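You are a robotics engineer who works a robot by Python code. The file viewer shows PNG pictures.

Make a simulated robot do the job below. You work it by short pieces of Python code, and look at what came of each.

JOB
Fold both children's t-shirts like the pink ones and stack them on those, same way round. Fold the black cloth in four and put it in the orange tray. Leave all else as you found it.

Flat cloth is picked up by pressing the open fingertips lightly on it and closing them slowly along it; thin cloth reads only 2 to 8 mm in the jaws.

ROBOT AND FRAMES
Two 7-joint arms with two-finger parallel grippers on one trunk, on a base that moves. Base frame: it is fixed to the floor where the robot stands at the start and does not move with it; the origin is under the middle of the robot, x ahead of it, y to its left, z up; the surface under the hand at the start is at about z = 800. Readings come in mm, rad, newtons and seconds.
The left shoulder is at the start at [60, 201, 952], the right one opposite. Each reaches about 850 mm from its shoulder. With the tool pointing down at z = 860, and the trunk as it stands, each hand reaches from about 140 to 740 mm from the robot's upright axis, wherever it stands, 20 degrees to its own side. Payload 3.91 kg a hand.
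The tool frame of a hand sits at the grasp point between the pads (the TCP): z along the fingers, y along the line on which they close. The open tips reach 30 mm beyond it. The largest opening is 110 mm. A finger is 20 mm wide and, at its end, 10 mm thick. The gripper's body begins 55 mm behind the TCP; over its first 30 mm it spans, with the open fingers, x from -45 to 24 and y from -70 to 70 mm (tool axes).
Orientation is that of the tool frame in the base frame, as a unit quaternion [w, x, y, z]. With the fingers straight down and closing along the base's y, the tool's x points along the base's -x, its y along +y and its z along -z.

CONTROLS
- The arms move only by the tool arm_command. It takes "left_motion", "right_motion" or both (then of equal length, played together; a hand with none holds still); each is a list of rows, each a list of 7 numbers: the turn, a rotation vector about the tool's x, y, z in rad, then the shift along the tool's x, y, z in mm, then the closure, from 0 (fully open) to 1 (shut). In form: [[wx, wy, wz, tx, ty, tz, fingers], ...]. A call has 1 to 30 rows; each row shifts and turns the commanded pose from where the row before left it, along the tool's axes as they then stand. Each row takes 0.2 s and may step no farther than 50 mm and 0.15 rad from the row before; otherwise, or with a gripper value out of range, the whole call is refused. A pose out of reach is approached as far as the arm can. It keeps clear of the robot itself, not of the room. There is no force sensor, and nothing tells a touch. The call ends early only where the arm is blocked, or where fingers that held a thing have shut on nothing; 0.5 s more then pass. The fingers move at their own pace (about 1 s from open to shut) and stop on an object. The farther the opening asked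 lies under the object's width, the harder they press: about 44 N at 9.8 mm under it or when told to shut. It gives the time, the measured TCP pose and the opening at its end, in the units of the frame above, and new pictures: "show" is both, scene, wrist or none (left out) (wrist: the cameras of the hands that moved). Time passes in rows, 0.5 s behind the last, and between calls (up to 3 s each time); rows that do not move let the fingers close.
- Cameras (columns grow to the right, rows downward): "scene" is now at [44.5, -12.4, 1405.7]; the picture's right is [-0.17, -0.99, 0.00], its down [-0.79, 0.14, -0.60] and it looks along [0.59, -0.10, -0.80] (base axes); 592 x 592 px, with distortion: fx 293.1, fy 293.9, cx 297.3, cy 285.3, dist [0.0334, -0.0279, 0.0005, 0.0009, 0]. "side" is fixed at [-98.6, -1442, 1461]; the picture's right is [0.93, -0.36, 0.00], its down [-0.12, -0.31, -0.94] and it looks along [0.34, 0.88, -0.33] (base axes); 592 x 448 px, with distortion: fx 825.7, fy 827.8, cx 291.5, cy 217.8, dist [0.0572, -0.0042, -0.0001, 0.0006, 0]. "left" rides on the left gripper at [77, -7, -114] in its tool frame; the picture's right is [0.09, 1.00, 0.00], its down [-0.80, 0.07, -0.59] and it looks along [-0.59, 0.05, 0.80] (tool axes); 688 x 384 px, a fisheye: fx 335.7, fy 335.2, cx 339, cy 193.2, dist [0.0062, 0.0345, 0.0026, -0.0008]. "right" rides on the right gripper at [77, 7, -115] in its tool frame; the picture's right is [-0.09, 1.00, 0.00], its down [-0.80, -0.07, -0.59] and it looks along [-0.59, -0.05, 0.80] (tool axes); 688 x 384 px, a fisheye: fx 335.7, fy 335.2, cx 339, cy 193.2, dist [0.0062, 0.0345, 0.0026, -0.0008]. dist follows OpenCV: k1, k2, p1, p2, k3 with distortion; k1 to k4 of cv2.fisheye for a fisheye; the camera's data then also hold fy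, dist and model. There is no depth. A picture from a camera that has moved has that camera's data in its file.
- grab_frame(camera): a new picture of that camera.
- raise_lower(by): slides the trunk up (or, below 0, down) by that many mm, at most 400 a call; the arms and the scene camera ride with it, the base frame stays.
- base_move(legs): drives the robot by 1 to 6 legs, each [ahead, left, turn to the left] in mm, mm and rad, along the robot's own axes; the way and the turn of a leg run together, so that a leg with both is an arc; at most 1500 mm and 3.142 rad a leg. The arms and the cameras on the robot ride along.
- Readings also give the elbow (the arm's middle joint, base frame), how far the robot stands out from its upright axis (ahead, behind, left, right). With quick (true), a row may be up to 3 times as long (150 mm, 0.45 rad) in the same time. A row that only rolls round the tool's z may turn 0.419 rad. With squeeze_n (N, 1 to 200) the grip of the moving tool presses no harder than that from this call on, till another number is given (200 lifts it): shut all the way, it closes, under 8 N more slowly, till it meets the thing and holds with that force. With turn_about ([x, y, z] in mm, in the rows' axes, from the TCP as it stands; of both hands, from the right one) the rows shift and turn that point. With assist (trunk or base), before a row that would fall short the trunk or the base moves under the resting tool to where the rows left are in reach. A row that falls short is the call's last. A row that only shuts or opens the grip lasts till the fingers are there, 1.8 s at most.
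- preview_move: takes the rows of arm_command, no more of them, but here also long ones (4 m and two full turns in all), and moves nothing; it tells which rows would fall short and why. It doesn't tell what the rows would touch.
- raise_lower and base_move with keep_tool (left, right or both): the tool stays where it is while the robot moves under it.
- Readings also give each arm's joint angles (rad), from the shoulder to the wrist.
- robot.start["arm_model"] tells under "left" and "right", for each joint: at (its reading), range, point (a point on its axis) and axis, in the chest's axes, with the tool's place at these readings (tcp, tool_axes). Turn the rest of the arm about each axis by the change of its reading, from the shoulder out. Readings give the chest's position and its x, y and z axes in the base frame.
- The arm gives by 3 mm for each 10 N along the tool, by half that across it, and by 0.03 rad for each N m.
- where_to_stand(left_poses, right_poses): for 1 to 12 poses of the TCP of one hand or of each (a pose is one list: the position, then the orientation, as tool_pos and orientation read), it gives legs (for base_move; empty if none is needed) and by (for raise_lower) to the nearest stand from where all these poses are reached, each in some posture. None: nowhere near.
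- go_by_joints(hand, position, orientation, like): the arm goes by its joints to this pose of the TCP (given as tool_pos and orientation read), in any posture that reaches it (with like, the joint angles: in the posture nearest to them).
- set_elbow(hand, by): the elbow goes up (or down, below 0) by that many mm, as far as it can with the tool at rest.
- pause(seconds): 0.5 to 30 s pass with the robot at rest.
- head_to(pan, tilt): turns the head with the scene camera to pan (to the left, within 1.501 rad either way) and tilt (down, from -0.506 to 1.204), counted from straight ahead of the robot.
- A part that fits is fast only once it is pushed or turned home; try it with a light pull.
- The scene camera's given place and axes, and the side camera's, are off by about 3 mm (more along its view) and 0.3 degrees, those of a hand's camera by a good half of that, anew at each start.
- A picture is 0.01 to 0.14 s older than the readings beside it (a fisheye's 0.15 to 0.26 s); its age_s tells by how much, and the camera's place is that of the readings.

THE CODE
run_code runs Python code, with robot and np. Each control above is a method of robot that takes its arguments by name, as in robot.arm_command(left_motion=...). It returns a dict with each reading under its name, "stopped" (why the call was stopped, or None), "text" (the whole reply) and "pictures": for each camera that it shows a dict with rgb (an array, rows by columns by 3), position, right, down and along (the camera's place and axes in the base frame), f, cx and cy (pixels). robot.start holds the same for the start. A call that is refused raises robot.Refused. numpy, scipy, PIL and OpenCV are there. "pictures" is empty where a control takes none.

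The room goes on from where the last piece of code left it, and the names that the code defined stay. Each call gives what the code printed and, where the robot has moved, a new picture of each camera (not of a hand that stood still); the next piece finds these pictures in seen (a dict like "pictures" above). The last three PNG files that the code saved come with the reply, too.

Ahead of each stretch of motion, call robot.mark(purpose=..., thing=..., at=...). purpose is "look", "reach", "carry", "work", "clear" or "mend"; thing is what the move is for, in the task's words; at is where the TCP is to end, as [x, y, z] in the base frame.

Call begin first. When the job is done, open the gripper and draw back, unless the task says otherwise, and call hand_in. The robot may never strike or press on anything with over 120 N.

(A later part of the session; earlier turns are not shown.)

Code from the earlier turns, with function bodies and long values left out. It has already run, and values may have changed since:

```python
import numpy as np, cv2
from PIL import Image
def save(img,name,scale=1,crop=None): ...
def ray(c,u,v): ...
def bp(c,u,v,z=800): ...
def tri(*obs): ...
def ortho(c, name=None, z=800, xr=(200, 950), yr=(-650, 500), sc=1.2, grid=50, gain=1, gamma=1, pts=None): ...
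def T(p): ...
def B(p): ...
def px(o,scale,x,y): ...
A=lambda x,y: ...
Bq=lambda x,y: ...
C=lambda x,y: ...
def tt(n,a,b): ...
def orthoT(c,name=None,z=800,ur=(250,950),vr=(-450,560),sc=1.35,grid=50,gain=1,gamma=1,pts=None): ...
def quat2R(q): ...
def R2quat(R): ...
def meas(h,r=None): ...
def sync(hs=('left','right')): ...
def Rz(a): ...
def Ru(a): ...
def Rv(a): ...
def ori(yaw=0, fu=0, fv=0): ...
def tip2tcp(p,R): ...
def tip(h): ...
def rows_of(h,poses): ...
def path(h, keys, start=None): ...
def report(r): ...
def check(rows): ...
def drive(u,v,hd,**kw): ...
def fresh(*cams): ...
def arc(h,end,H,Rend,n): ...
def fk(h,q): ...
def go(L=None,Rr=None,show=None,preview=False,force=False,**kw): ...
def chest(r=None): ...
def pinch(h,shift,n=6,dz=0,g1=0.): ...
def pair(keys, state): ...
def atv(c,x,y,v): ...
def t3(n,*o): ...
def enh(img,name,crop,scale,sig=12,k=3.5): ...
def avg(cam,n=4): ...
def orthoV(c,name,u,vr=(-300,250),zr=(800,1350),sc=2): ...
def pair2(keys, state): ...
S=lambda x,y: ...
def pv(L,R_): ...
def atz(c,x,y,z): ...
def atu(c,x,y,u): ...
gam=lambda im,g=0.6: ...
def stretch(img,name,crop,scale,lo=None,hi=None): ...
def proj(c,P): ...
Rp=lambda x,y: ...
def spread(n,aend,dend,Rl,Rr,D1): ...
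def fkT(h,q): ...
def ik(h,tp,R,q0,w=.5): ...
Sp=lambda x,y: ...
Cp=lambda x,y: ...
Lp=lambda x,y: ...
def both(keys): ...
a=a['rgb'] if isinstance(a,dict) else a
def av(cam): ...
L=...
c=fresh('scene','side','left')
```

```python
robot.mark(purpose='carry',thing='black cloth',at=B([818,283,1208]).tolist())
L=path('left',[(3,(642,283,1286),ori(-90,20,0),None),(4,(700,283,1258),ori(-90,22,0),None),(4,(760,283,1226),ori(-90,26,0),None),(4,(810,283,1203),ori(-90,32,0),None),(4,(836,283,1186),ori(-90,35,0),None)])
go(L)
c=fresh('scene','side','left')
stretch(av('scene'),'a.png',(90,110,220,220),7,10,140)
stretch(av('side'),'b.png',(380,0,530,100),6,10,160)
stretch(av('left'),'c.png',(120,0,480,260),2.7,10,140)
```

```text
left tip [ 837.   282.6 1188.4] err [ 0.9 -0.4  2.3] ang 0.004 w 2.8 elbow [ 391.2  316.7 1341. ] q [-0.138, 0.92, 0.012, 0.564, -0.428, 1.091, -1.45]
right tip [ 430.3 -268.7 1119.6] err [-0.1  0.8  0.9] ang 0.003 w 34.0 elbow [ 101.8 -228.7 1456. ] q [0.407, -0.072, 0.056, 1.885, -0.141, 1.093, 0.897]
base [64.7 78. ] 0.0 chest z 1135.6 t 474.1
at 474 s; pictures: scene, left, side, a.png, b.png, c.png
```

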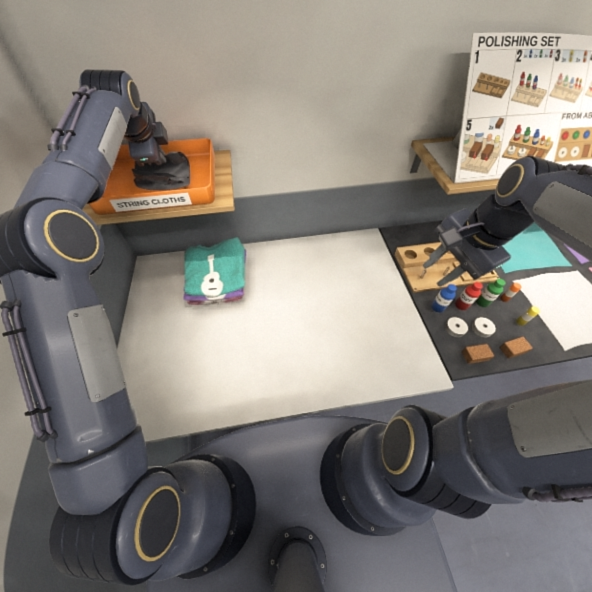

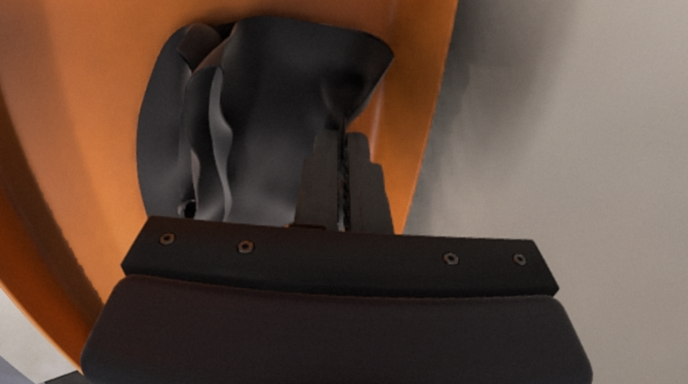

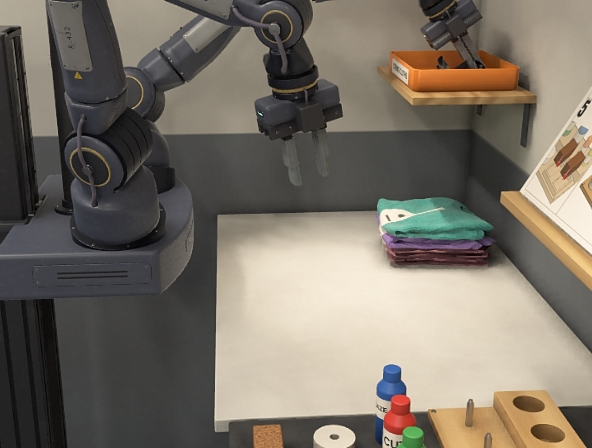

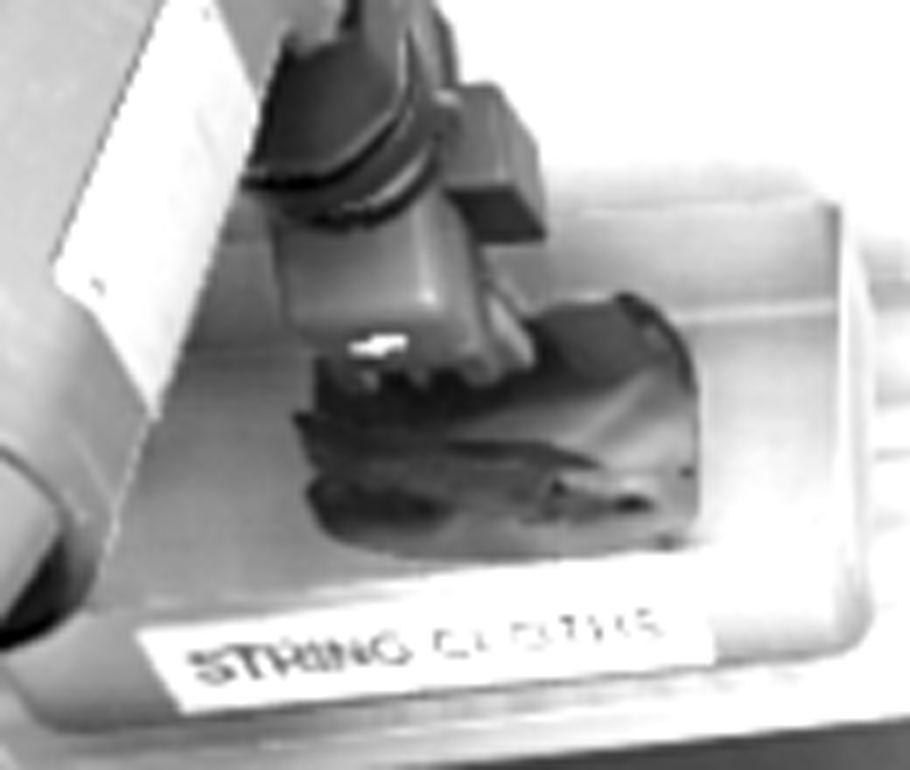

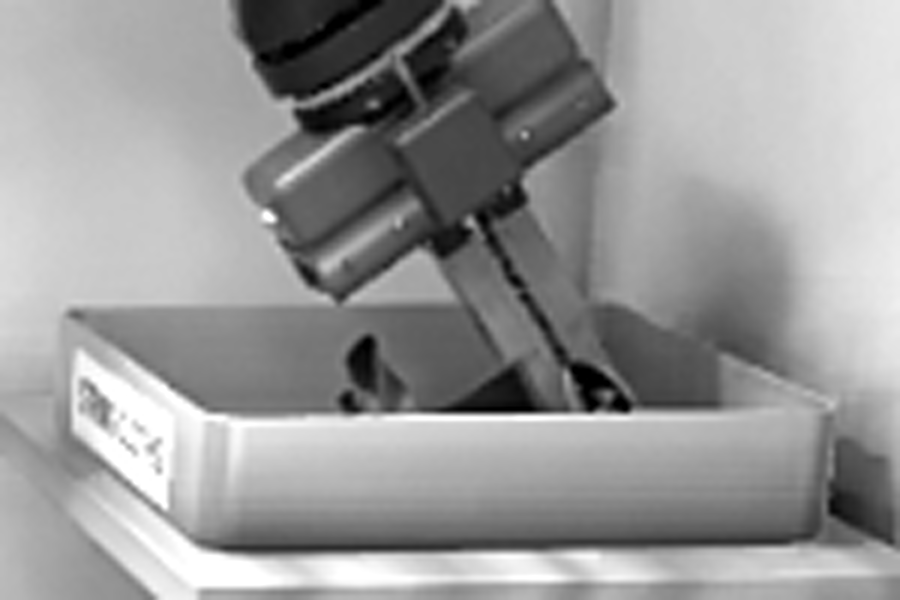

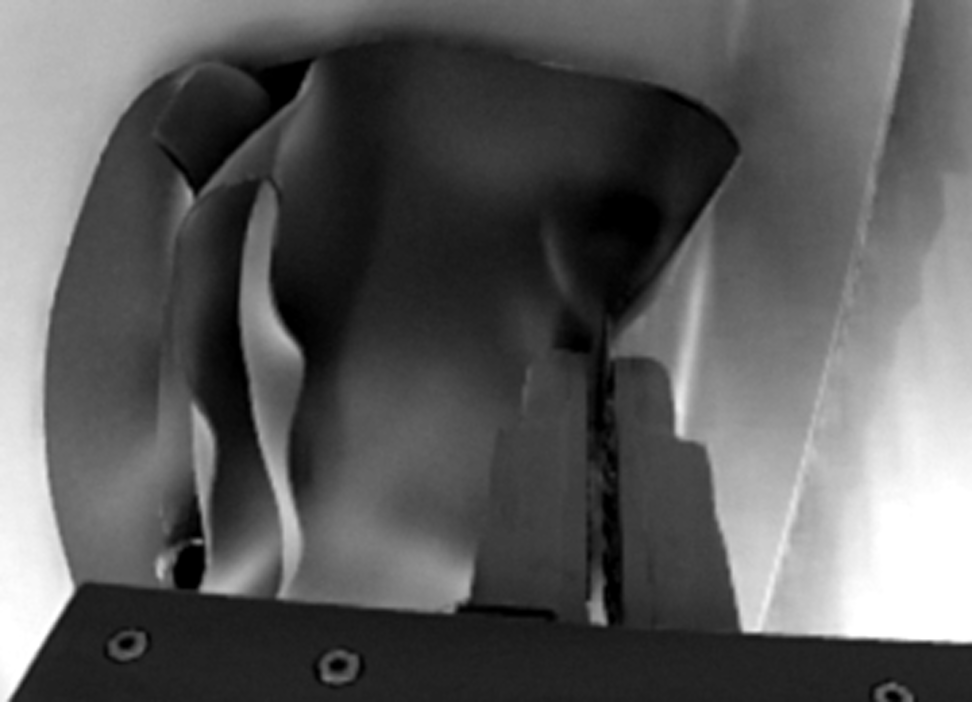

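```python
for x,y in [(137,150),(148,70),(180,26),(200,23),(185,90),(193,170),(219,67),(230,130),(226,210),(237,20),(280,15),(370,33),(394,54),(188,208)]:
    print((x,y),[T(bp(c[2],x,y,z)).round()[:2] for z in (1164,1180,1195,1207)])
t3('top end corner',(c[2],219,67),(c[1],380+368/6,337/6))
t3('top end corner',(c[2],219,67),(c[0],90+297/7,110+412/7))
t3('ear',(c[2],394,54),(c[1],380+525/6,355/6))
for x,y in [(315,500),(330,535),(420,557),(550,560),(690,540),(697,470),(695,380),(625,295),(560,485),(640,500)]:
    print((x,y),[T(bp(c[0],90+x/7,110+y/7,z)).round()[:2] for z in (1164,1180,1195)])
orthoT(c[0],'a.png',z=1165,ur=(660,910),vr=(140,430),sc=3,grid=25,gamma=.5)
```

```text
(137, 150) [array([747., 291.]), array([747., 299.]), array([747., 306.]), array([747., 312.])]
(148, 70) [array([758., 325.]), array([757., 328.]), array([756., 332.]), array([755., 335.])]
(180, 26) [array([772., 340.]), array([770., 342.]), array([767., 344.]), array([765., 346.])]
(200, 23) [array([780., 340.]), array([777., 342.]), array([773., 344.]), array([770., 346.])]
(185, 90) [array([772., 313.]), array([769., 318.]), array([767., 323.]), array([764., 327.])]
(193, 170) [array([770., 273.]), array([768., 283.]), array([765., 293.]), array([763., 300.])]
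(219, 67) [array([788., 320.]), array([783., 325.]), array([779., 329.]), array([775., 332.])]
(230, 130) [array([791., 289.]), array([786., 297.]), array([781., 305.]), array([778., 311.])]
(226, 210) [array([784., 244.]), array([780., 257.]), array([776., 269.]), array([773., 279.])]
(237, 20) [array([796., 340.]), array([791., 342.]), array([785., 344.]), array([781., 346.])]
(280, 15) [array([816., 341.]), array([808., 343.]), array([801., 345.]), array([795., 347.])]
(370, 33) [array([869., 331.]), array([855., 334.]), array([842., 337.]), array([832., 340.])]
(394, 54) [array([890., 318.]), array([873., 323.]), array([858., 328.]), array([846., 331.])]
(188, 208) [array([764., 253.]), array([762., 265.]), array([760., 276.]), array([759., 286.])]
top end corner [ 776.3  331.  1201.3] [0.7, 0.7]
top end corner [ 776.1  331.2 1207.7] [1.6, 1.6]
ear [ 839.4  332.  1200.3] [9.2, 9.2]
(315, 500) [array([798., 346.]), array([772., 336.]), array([748., 326.])]
(330, 535) [array([776., 338.]), array([751., 328.]), array([728., 318.])]
(420, 557) [array([758., 307.]), array([734., 298.]), array([711., 289.])]
(550, 560) [array([749., 264.]), array([725., 256.]), array([703., 249.])]
(690, 540) [array([753., 218.]), array([729., 212.]), array([706., 207.])]
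(697, 470) [array([794., 217.]), array([768., 211.]), array([744., 206.])]
(695, 380) [array([851., 220.]), array([824., 214.]), array([798., 209.])]
(625, 295) [array([915., 249.]), array([885., 242.]), array([857., 236.])]
(560, 485) [array([793., 264.]), array([767., 256.]), array([743., 249.])]
(640, 500) [array([779., 236.]), array([754., 229.]), array([730., 223.])]
at 474 s; pictures: a.png
```

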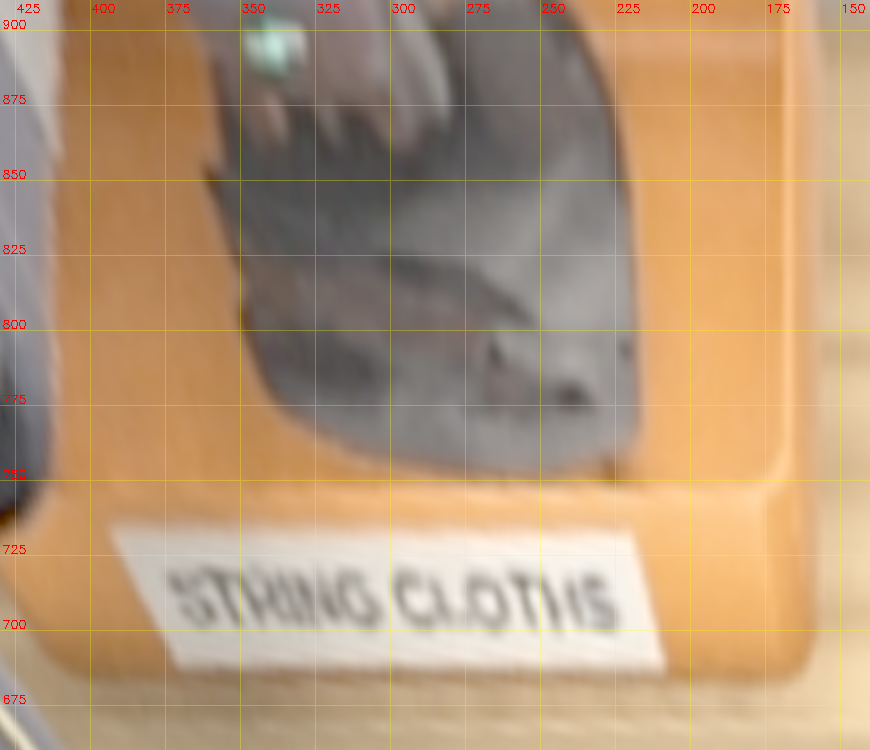

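```python
def avn(cam,n=16):
    return np.mean([robot.grab_frame(camera=cam)['pictures'][cam]['rgb'].astype(float) for _ in range(n)],0)
def show(a,name,crop,sc,lo,hi,gm=1):
    a=a[crop[1]:crop[3],crop[0]:crop[2]]
    a=cv2.resize(a,None,fx=sc,fy=sc,interpolation=cv2.INTER_CUBIC)
    Image.fromarray((np.clip((a-lo)/(hi-lo),0,1)**gm*255).astype(np.uint8)).save(name)
A=avn('left');S=avn('scene');D=avn('side')
show(A,'c.png',(120,0,300,230),4.5,8,75,.7)
show(S,'a.png',(125,145,197,197),13,15,95,.8)
show(D,'b.png',(425,45,495,75),13,15,120,.8)
```

```text
at 474 s; pictures: c.png, a.png, b.png
```

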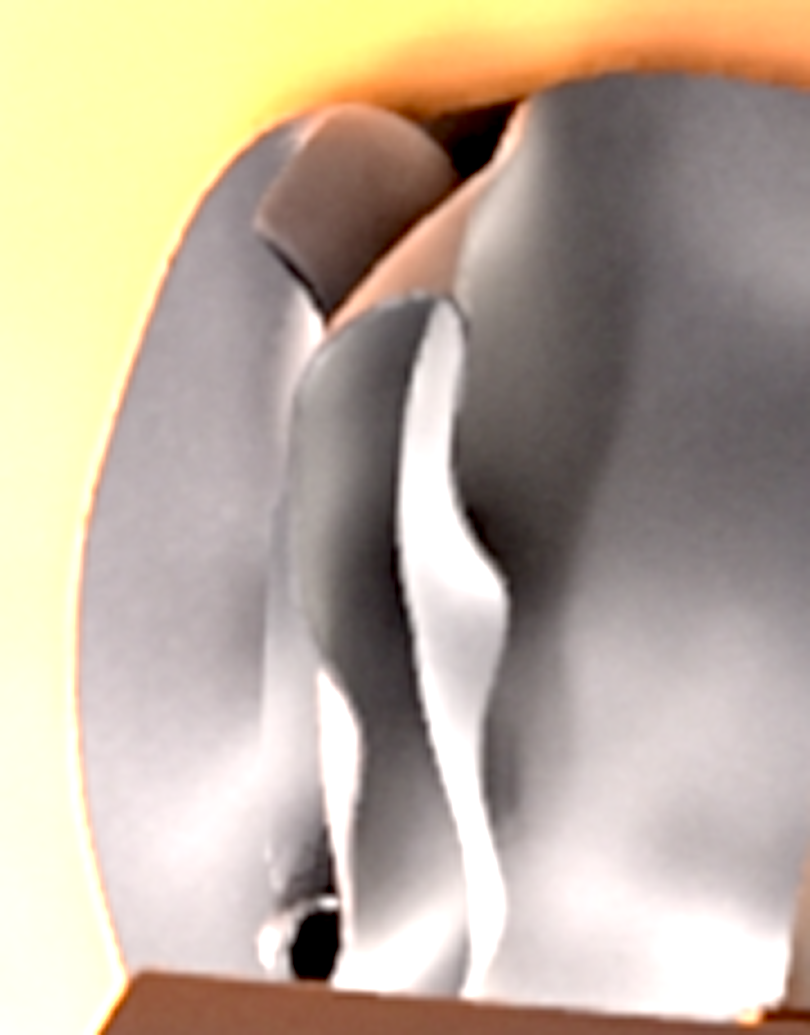

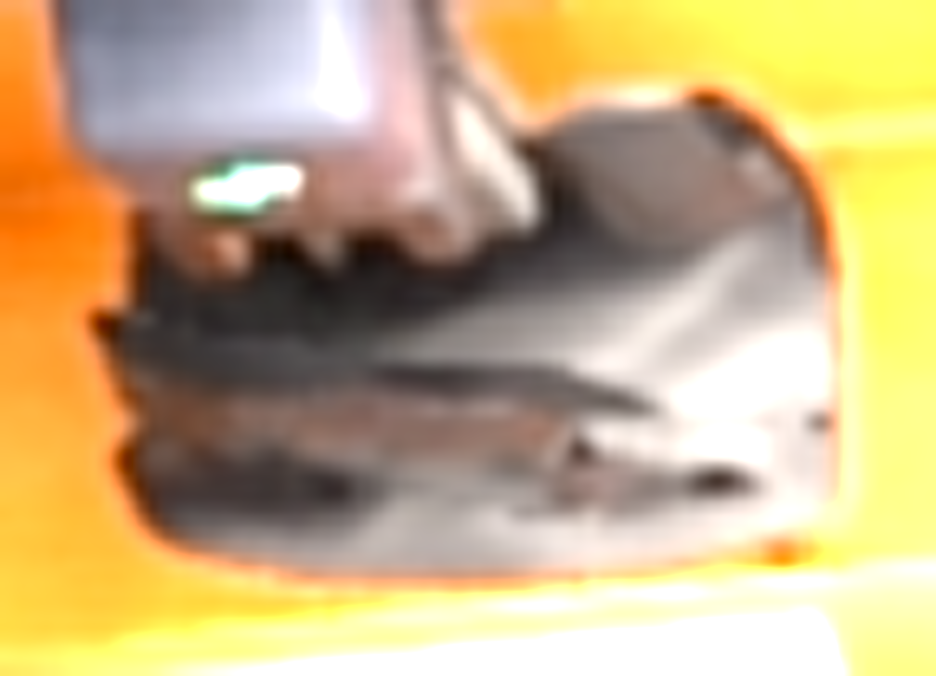

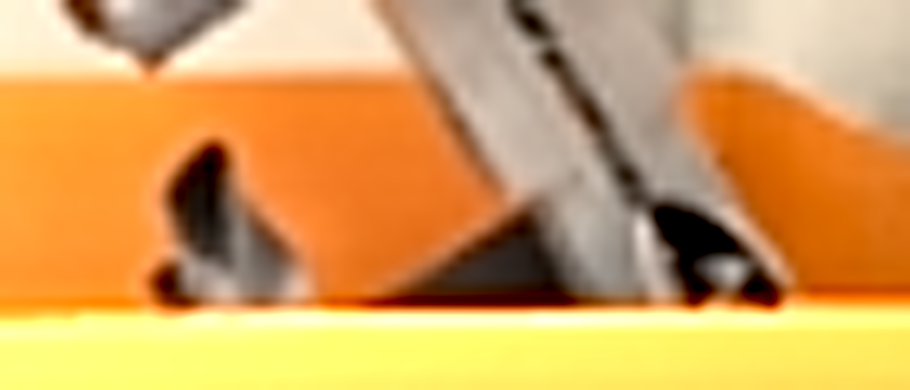

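```python
robot.mark(purpose='clear',thing='black cloth',at=B([745,265,1300]).tolist())
L=path('left',[(2,(836,283,1184),ori(-90,37,0),6),(4,(847,283,1193),ori(-90,38,0),34),(2,None,None,34),(3,(822,283,1226),ori(-90,37,0),34),(5,(760,265,1275),ori(-90,25,0),34)])
go(L)
c=fresh('scene','side','left')
A=avn('left');S=avn('scene');D=avn('side')
show(A,'c.png',(170,0,470,240),3.2,8,110,.6)
show(S,'a.png',(115,135,205,200),10,15,110,.8)
show(D,'b.png',(405,35,515,85),8,15,140,.8)
```

```text
left tip [ 760.5  264.8 1278. ] err [ 0.3 -0.1  2.9] ang 0.011 w 33.6 elbow [ 374.   297.1 1364. ] q [-0.246, 0.86, 0.009, 0.354, -0.422, 1.546, -1.477]
right tip [ 430.1 -268.7 1119.7] err [-0.3  0.7  1. ] ang 0.003 w 34.0 elbow [ 102.8 -228.4 1456. ] q [0.407, -0.07, 0.056, 1.883, -0.141, 1.093, 0.897]
base [64.7 78. ] 0.0 chest z 1135.6 t 477.8
at 478 s; pictures: scene, left, side, c.png, a.png, b.png
```

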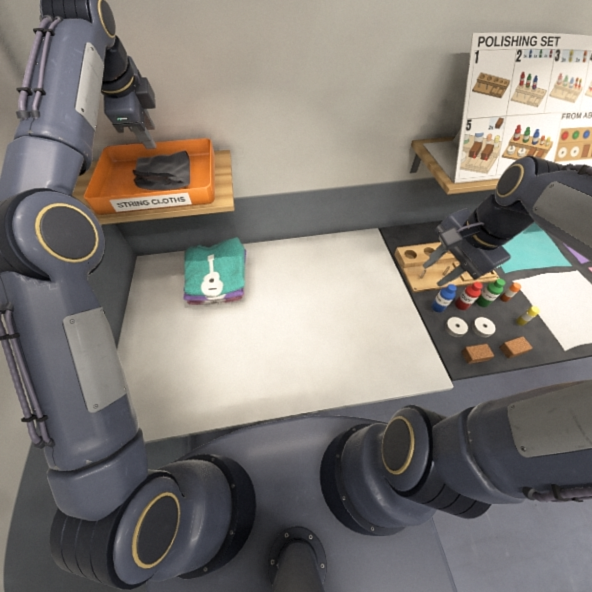

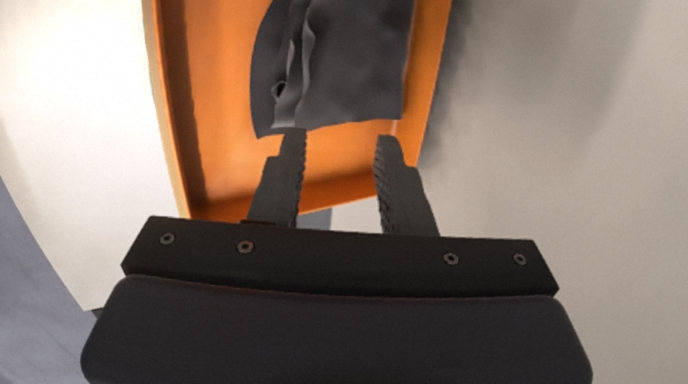

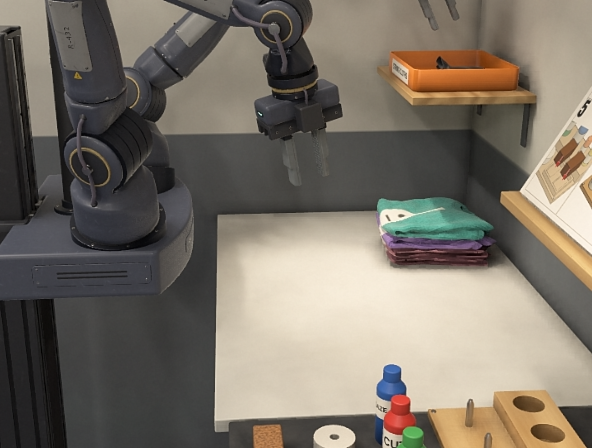

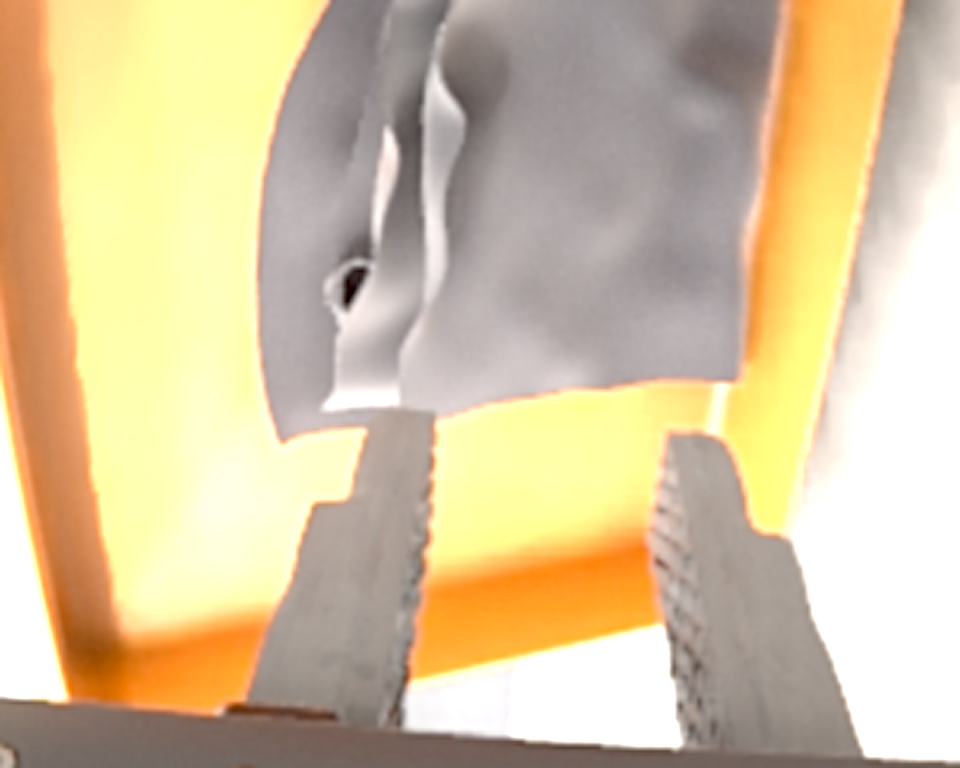

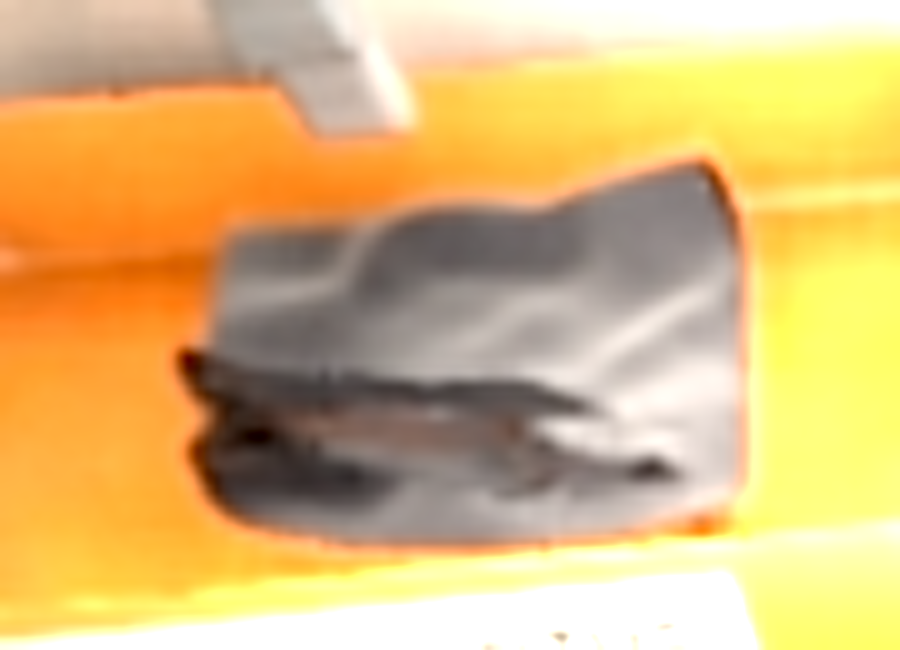

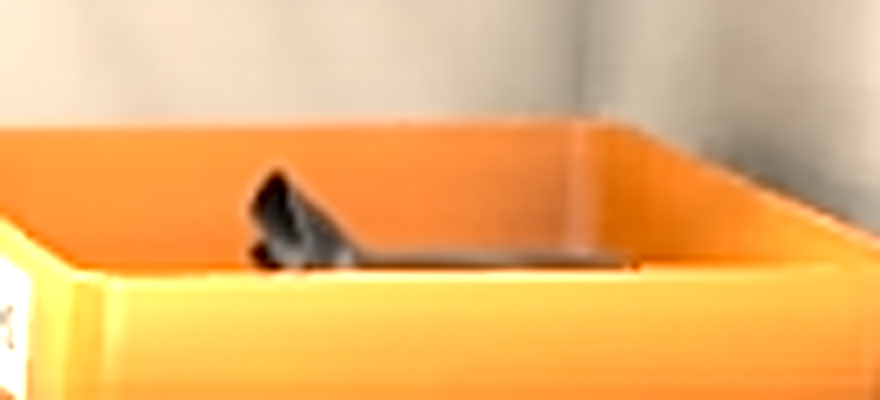

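```python
c2=c
for nm,(x,y) in dict(botR=(259,137),foldR=(401,118),topR=(295,128),secR=(271,128),ring=(279,89),botmid=(251,70),botup=(273,0),foldmid=(407,50),foldup=(414,0),topmid=(305,20)).items():
    print(nm,[T(bp(c[2],x,y,z)).round()[:2] for z in (1164,1175,1190,1205)])
def sp(x,y): return (c[0],115+x/10,135+y/10)
t3('botR',(c[2],259,137),sp(740,500))
t3('foldR',(c[2],401,118),sp(705,160))
t3('ring',(c[2],279,89),sp(535,462))
t3('ring',(c[2],279,89),sp(650,465))
t3('topcorner',sp(185,355),(c[1],405+277/8,35+170/8))
for x,y in [(228,225),(450,205),(705,160),(195,450),(230,515),(350,545),(550,545),(740,500)]:
    print((x,y),[T(bp(*sp(x,y),z)).round()[:2] for z in (1164,1175,1190)])
cc=dict(c[2]);cc['rgb']=(np.clip((A-8)/100,0,1)**.6*255).astype(np.uint8)
orthoT(cc,'a.png',z=1170,ur=(680,900),vr=(160,380),sc=4,grid=25)
```

```text
botR [array([747., 214.]), array([744., 220.]), array([741., 228.]), array([738., 236.])]
foldR [array([887., 214.]), array([878., 220.]), array([866., 228.]), array([854., 236.])]
topR [array([778., 217.]), array([774., 223.]), array([769., 231.]), array([764., 238.])]
secR [array([757., 220.]), array([754., 226.]), array([750., 234.]), array([746., 241.])]
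ring [array([764., 254.]), array([761., 258.]), array([756., 263.]), array([752., 269.])]
botmid [array([742., 271.]), array([740., 274.]), array([737., 279.]), array([734., 283.])]
botup [array([758., 323.]), array([755., 324.]), array([751., 325.]), array([747., 326.])]
foldmid [array([880., 283.]), array([872., 286.]), array([860., 290.]), array([848., 293.])]
foldup [array([880., 329.]), array([871., 330.]), array([859., 330.]), array([848., 331.])]
topmid [array([783., 307.]), array([779., 309.]), array([773., 311.]), array([768., 313.])]
botR [ 746.4  215.6 1171.7] [2.4, 2.4]
foldR [ 871.1  224.3 1186.8] [2.2, 2.2]
ring [ 759.3  259.2 1180. ] [0.3, 0.3]
ring [ 769.6  244.8 1163.5] [9.2, 9.2]
topcorner [ 772.5  328.3 1203.7] [2.6, 2.6]
(228, 225) [array([906., 355.]), array([886., 347.]), array([858., 337.])]
(450, 205) [array([907., 298.]), array([886., 292.]), array([858., 284.])]
(705, 160) [array([918., 233.]), array([897., 228.]), array([869., 222.])]
(195, 450) [array([804., 348.]), array([786., 341.]), array([761., 331.])]
(230, 515) [array([775., 336.]), array([758., 329.]), array([735., 320.])]
(350, 545) [array([758., 307.]), array([742., 300.]), array([719., 292.])]
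(550, 545) [array([750., 260.]), array([734., 255.]), array([711., 248.])]
(740, 500) [array([761., 217.]), array([744., 213.]), array([721., 208.])]
at 478 s; pictures: a.png
```

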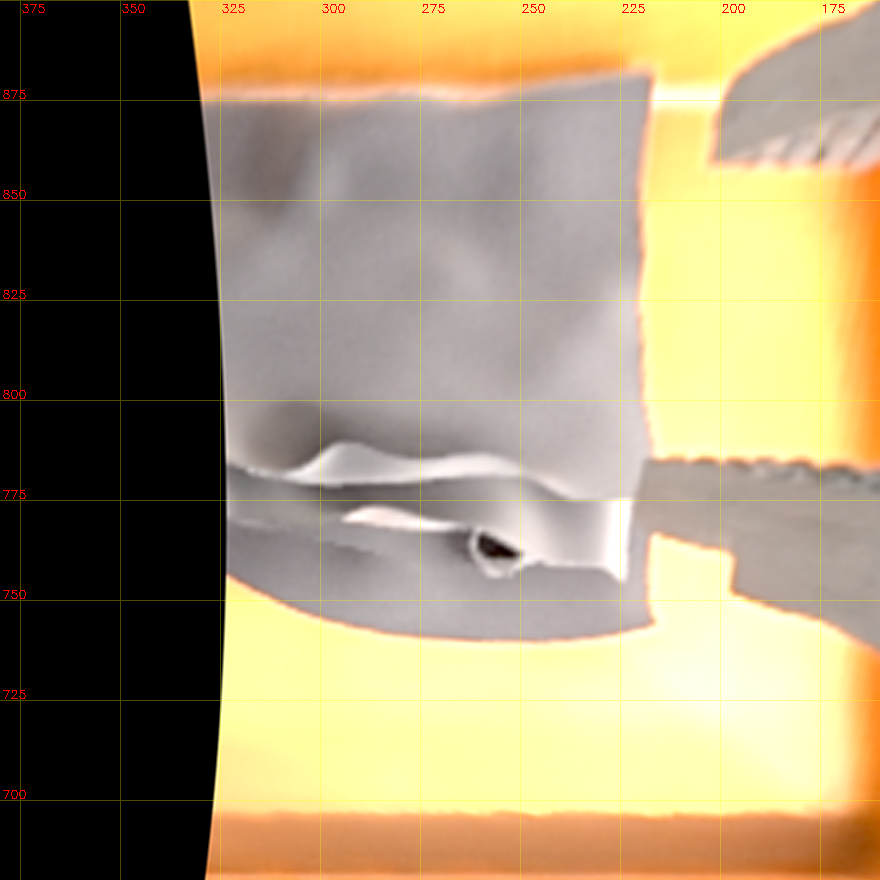

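```python
robot.mark(purpose='reach',thing='black cloth',at=B([745,305,1262]).tolist())
L=path('left',[(12,(757,305,1237),ori(0,22,0),30)])
go(L)
c=fresh('scene','side','left')
A=avn('left')
show(A,'c.png',(200,0,480,200),3.5,8,110,.6)
```

```text
left tip [ 757.6  304.6 1239. ] err [ 0.6 -0.4  2. ] ang 0.002 w 30.8 elbow [ 368.   314.1 1369. ] q [-0.197, 0.82, -0.14, 0.49, -0.267, 1.473, 0.028]
right tip [ 430.3 -268.6 1119.7] err [-0.2  0.9  1. ] ang 0.003 w 34.0 elbow [ 102.8 -228.4 1456. ] q [0.407, -0.07, 0.056, 1.883, -0.141, 1.093, 0.897]
base [64.7 78. ] 0.0 chest z 1135.6 t 480.6
at 481 s; pictures: scene, left, side, c.png
```

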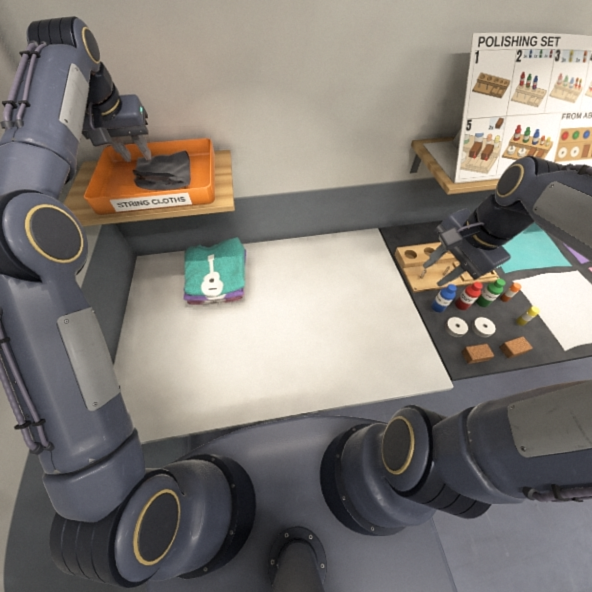

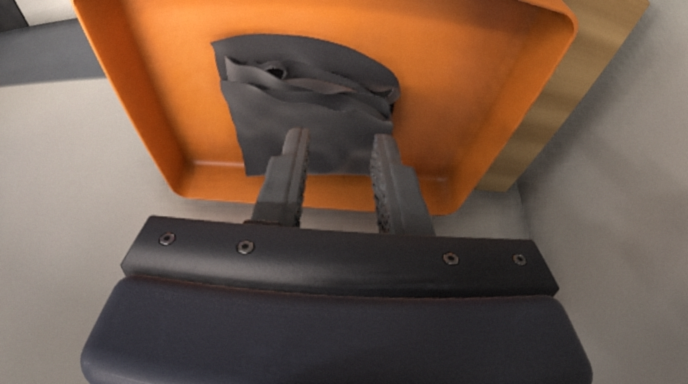

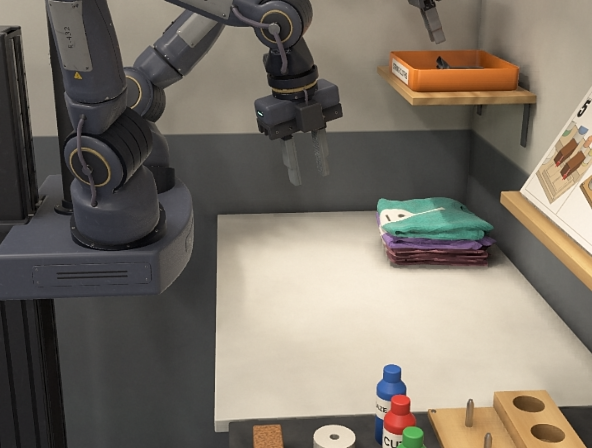

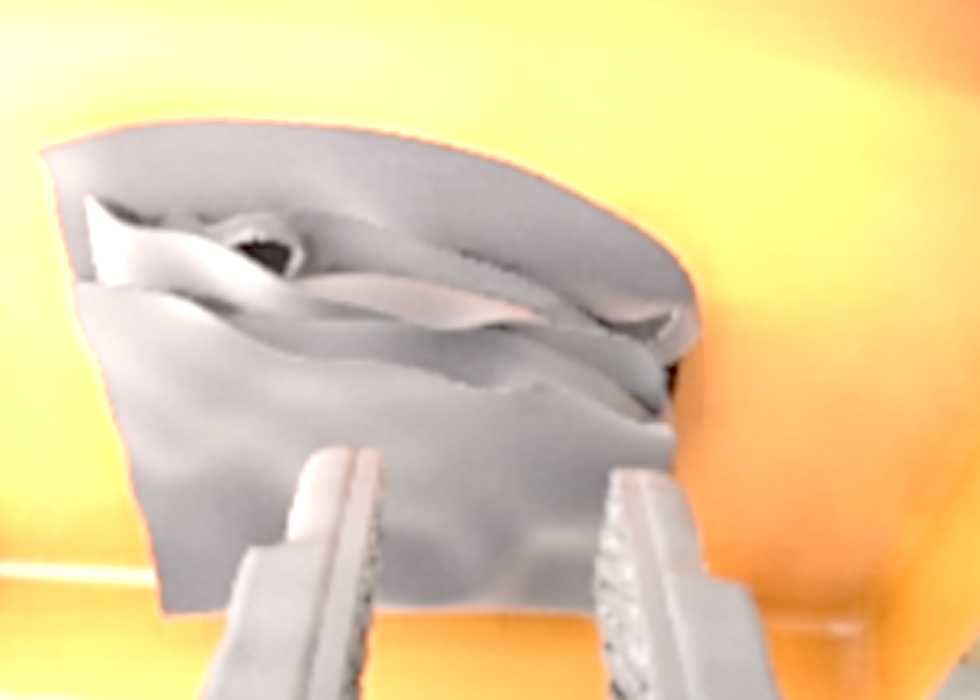

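```python
A=avn('left',30)
def showr(a,name,crop,sc,lo,hi,gm=1,rot=True):
    a=a[crop[1]:crop[3],crop[0]:crop[2]].mean(2)
    a=cv2.resize(a,None,fx=sc,fy=sc,interpolation=cv2.INTER_LANCZOS4)
    if rot:a=a[::-1,::-1]
    Image.fromarray((np.clip((a-lo)/(hi-lo),0,1)**gm*255).astype(np.uint8)).save(name)
print(np.percentile(A[50:120,240:380].mean(2),[1,10,50,90,99]))
showr(A,'c.png',(205,25,415,140),5.5,25,100,1)
showr(A,'b.png',(320,50,410,135),10,25,90,1)
c3=c
```

```text
[ 28.88866667  50.89888889  69.73888889  92.83555556 126.83388889]
at 481 s; pictures: c.png, b.png
```

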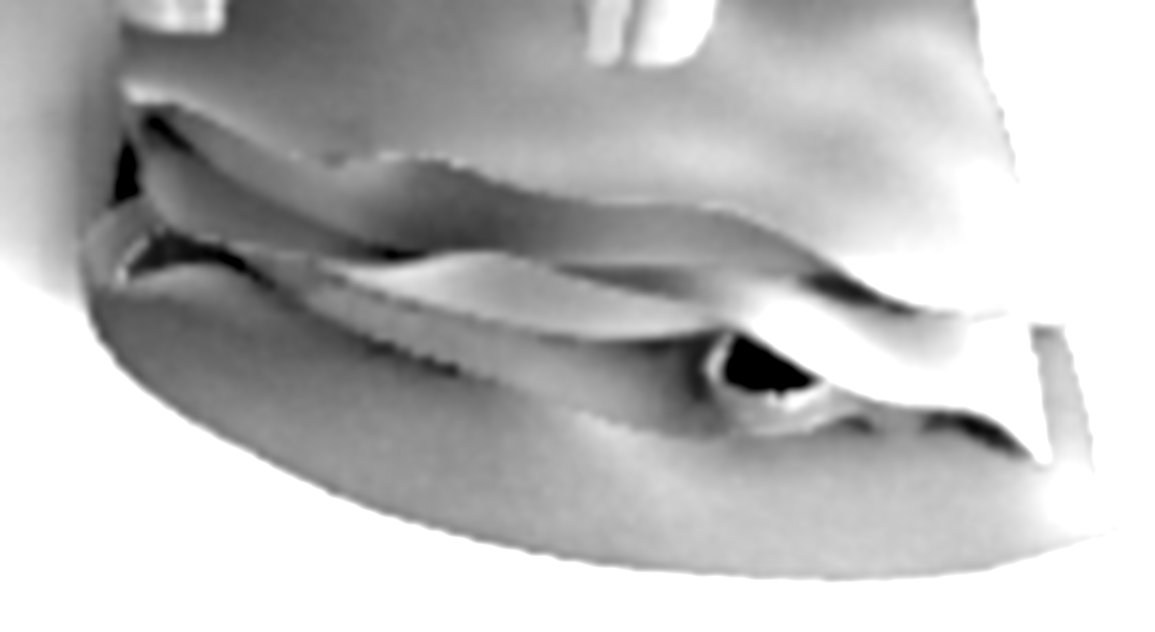

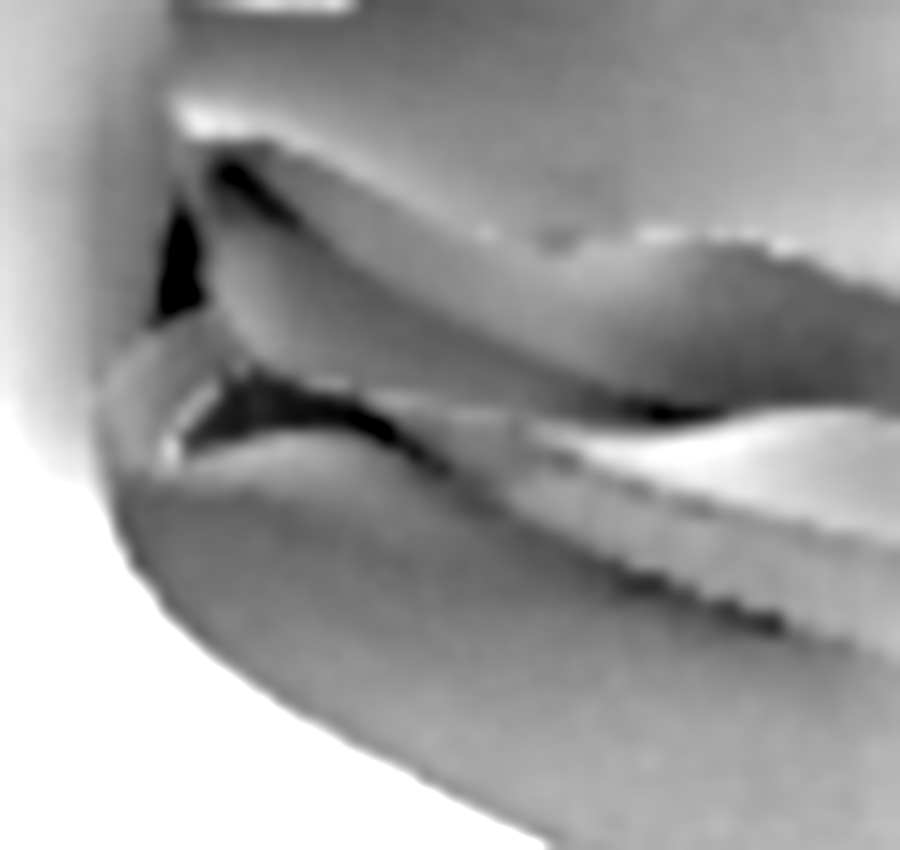

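```python
robot.mark(purpose='work',thing='black cloth',at=B([749,289,1199]).tolist())
L=path('left',[(5,(808,289,1216),ori(0,27,0),62),(3,(801,289,1189),ori(0,25,0),62),(3,(783,289,1174),ori(0,23,0),62),(4,(761,289,1171),ori(0,22,0),62)])
go(L)
c=fresh('scene','side','left')
A=avn('left');S=avn('scene');D=avn('side')
showr(A,'c.png',(130,0,500,230),3,15,110,.9)
show(S,'a.png',(115,135,205,200),10,15,110,.8)
```

```text
left tip [ 762.1  288.9 1172.7] err [1.  0.  1.7] ang 0.005 w 61.6 elbow [ 360.8  317.3 1375. ] q [-0.201, 0.791, -0.15, 0.766, -0.272, 1.236, 0.091]
right tip [ 430.3 -268.8 1119.6] err [-0.1  0.7  0.9] ang 0.003 w 34.0 elbow [ 102.8 -228.4 1456. ] q [0.407, -0.07, 0.056, 1.883, -0.141, 1.093, 0.897]
base [64.7 78. ] 0.0 chest z 1135.6 t 484.0
at 484 s; pictures: scene, left, side, c.png, a.png
```

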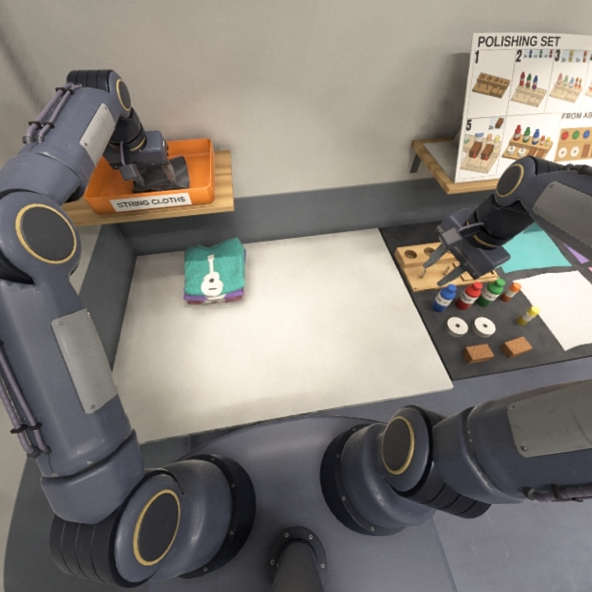

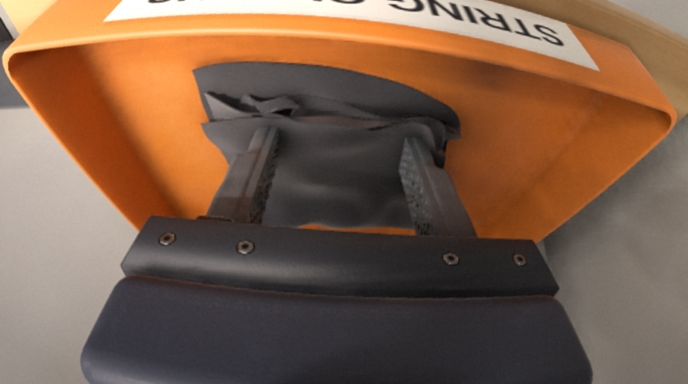

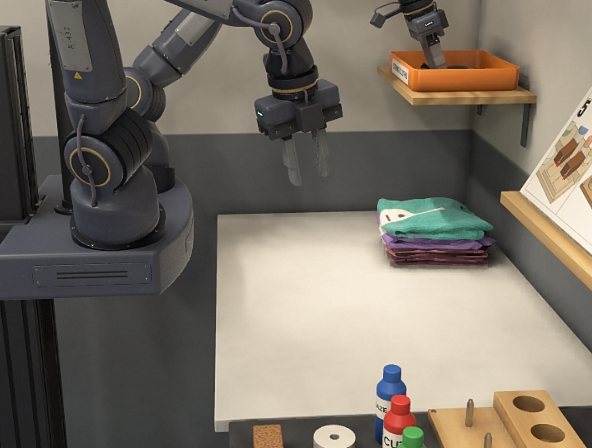

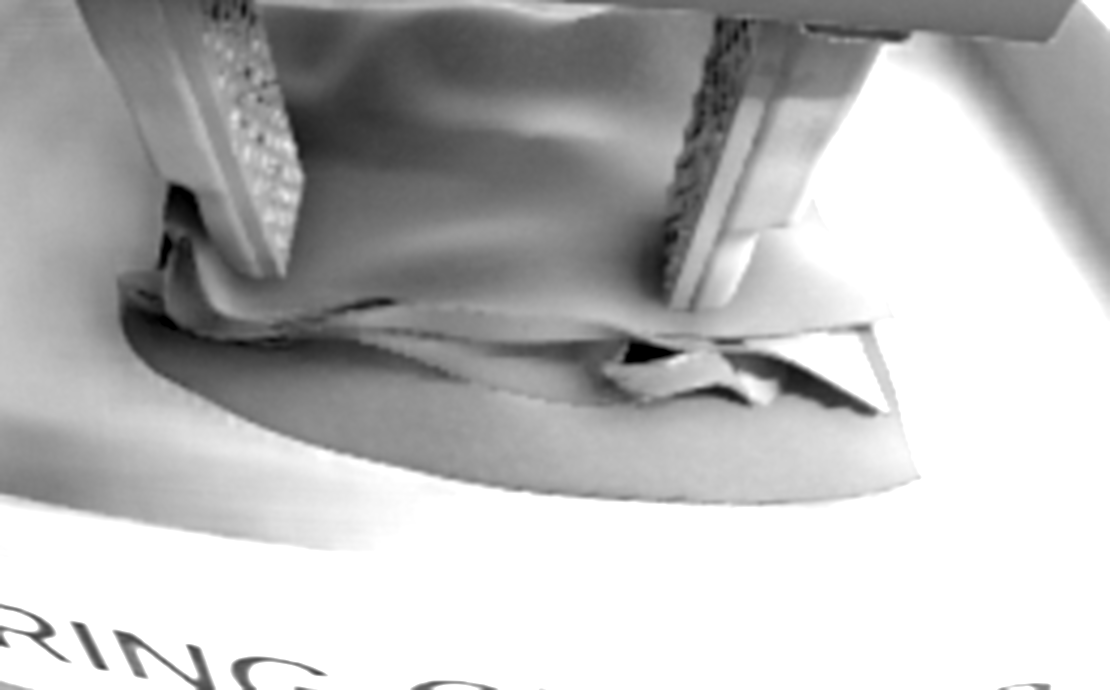

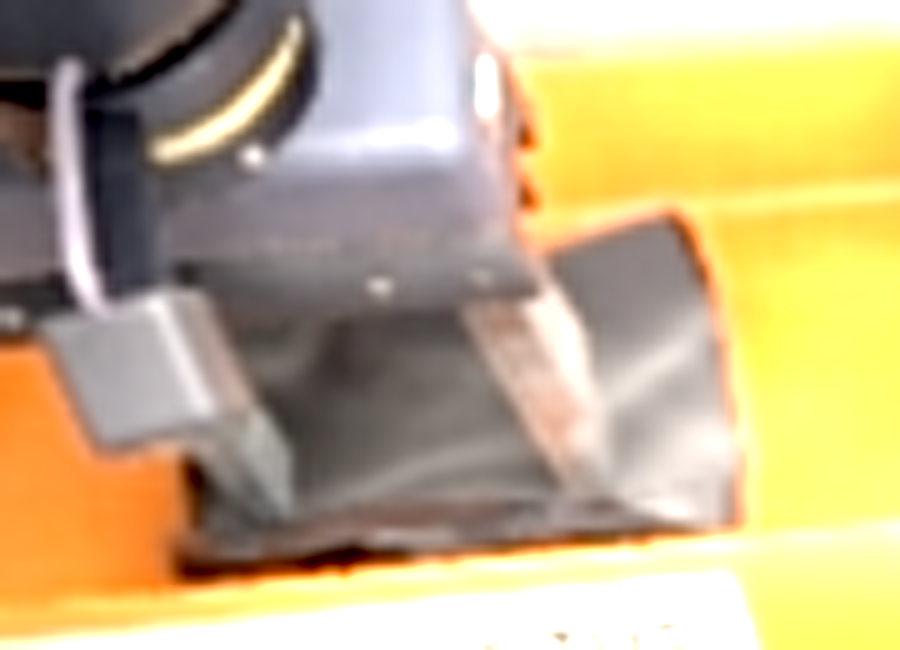

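```python
L=path('left',[(2,(760,289,1166),ori(0,22,0),62),(2,None,None,62)])
go(L)
robot.mark(purpose='clear',thing='black cloth',at=B([735,289,1272]).tolist())
L=path('left',[(3,(758,289,1195),ori(0,22,0),62),(4,(745,289,1245),ori(0,20,0),62)])
go(L)
c=fresh('scene','side','left')
A=avn('left');S=avn('scene');D=avn('side')
showr(A,'c.png',(200,0,480,200),4,15,110,.9)
show(S,'a.png',(115,135,205,200),10,15,110,.8)
show(D,'b.png',(405,35,515,85),8,15,140,.8)
```

```text
left tip [ 761.1  288.7 1170.2] err [ 1.  -0.3  4.2] ang 0.005 w 61.6 elbow [ 358.6  317.7 1377. ] q [-0.202, 0.785, -0.152, 0.787, -0.276, 1.218, 0.094]
right tip [ 430.3 -268.8 1119.5] err [-0.1  0.7  0.8] ang 0.003 w 34.0 elbow [ 102.8 -228.4 1456. ] q [0.407, -0.07, 0.056, 1.883, -0.141, 1.093, 0.899]
base [64.7 78. ] 0.0 chest z 1135.7 t 484.9
left tip [ 745.9  288.1 1247.4] err [ 0.7 -1.   2.3] ang 0.007 w 61.6 elbow [ 365.1  306.  1372. ] q [-0.236, 0.82, -0.15, 0.478, -0.271, 1.529, 0.054]
right tip [ 430.3 -268.8 1119.6] err [-0.1  0.7  0.9] ang 0.003 w 34.0 elbow [ 102.8 -228.4 1456. ] q [0.407, -0.07, 0.056, 1.883, -0.141, 1.093, 0.897]
base [64.7 78. ] 0.0 chest z 1135.6 t 486.7
at 487 s; pictures: scene, left, side, c.png, a.png, b.png
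```

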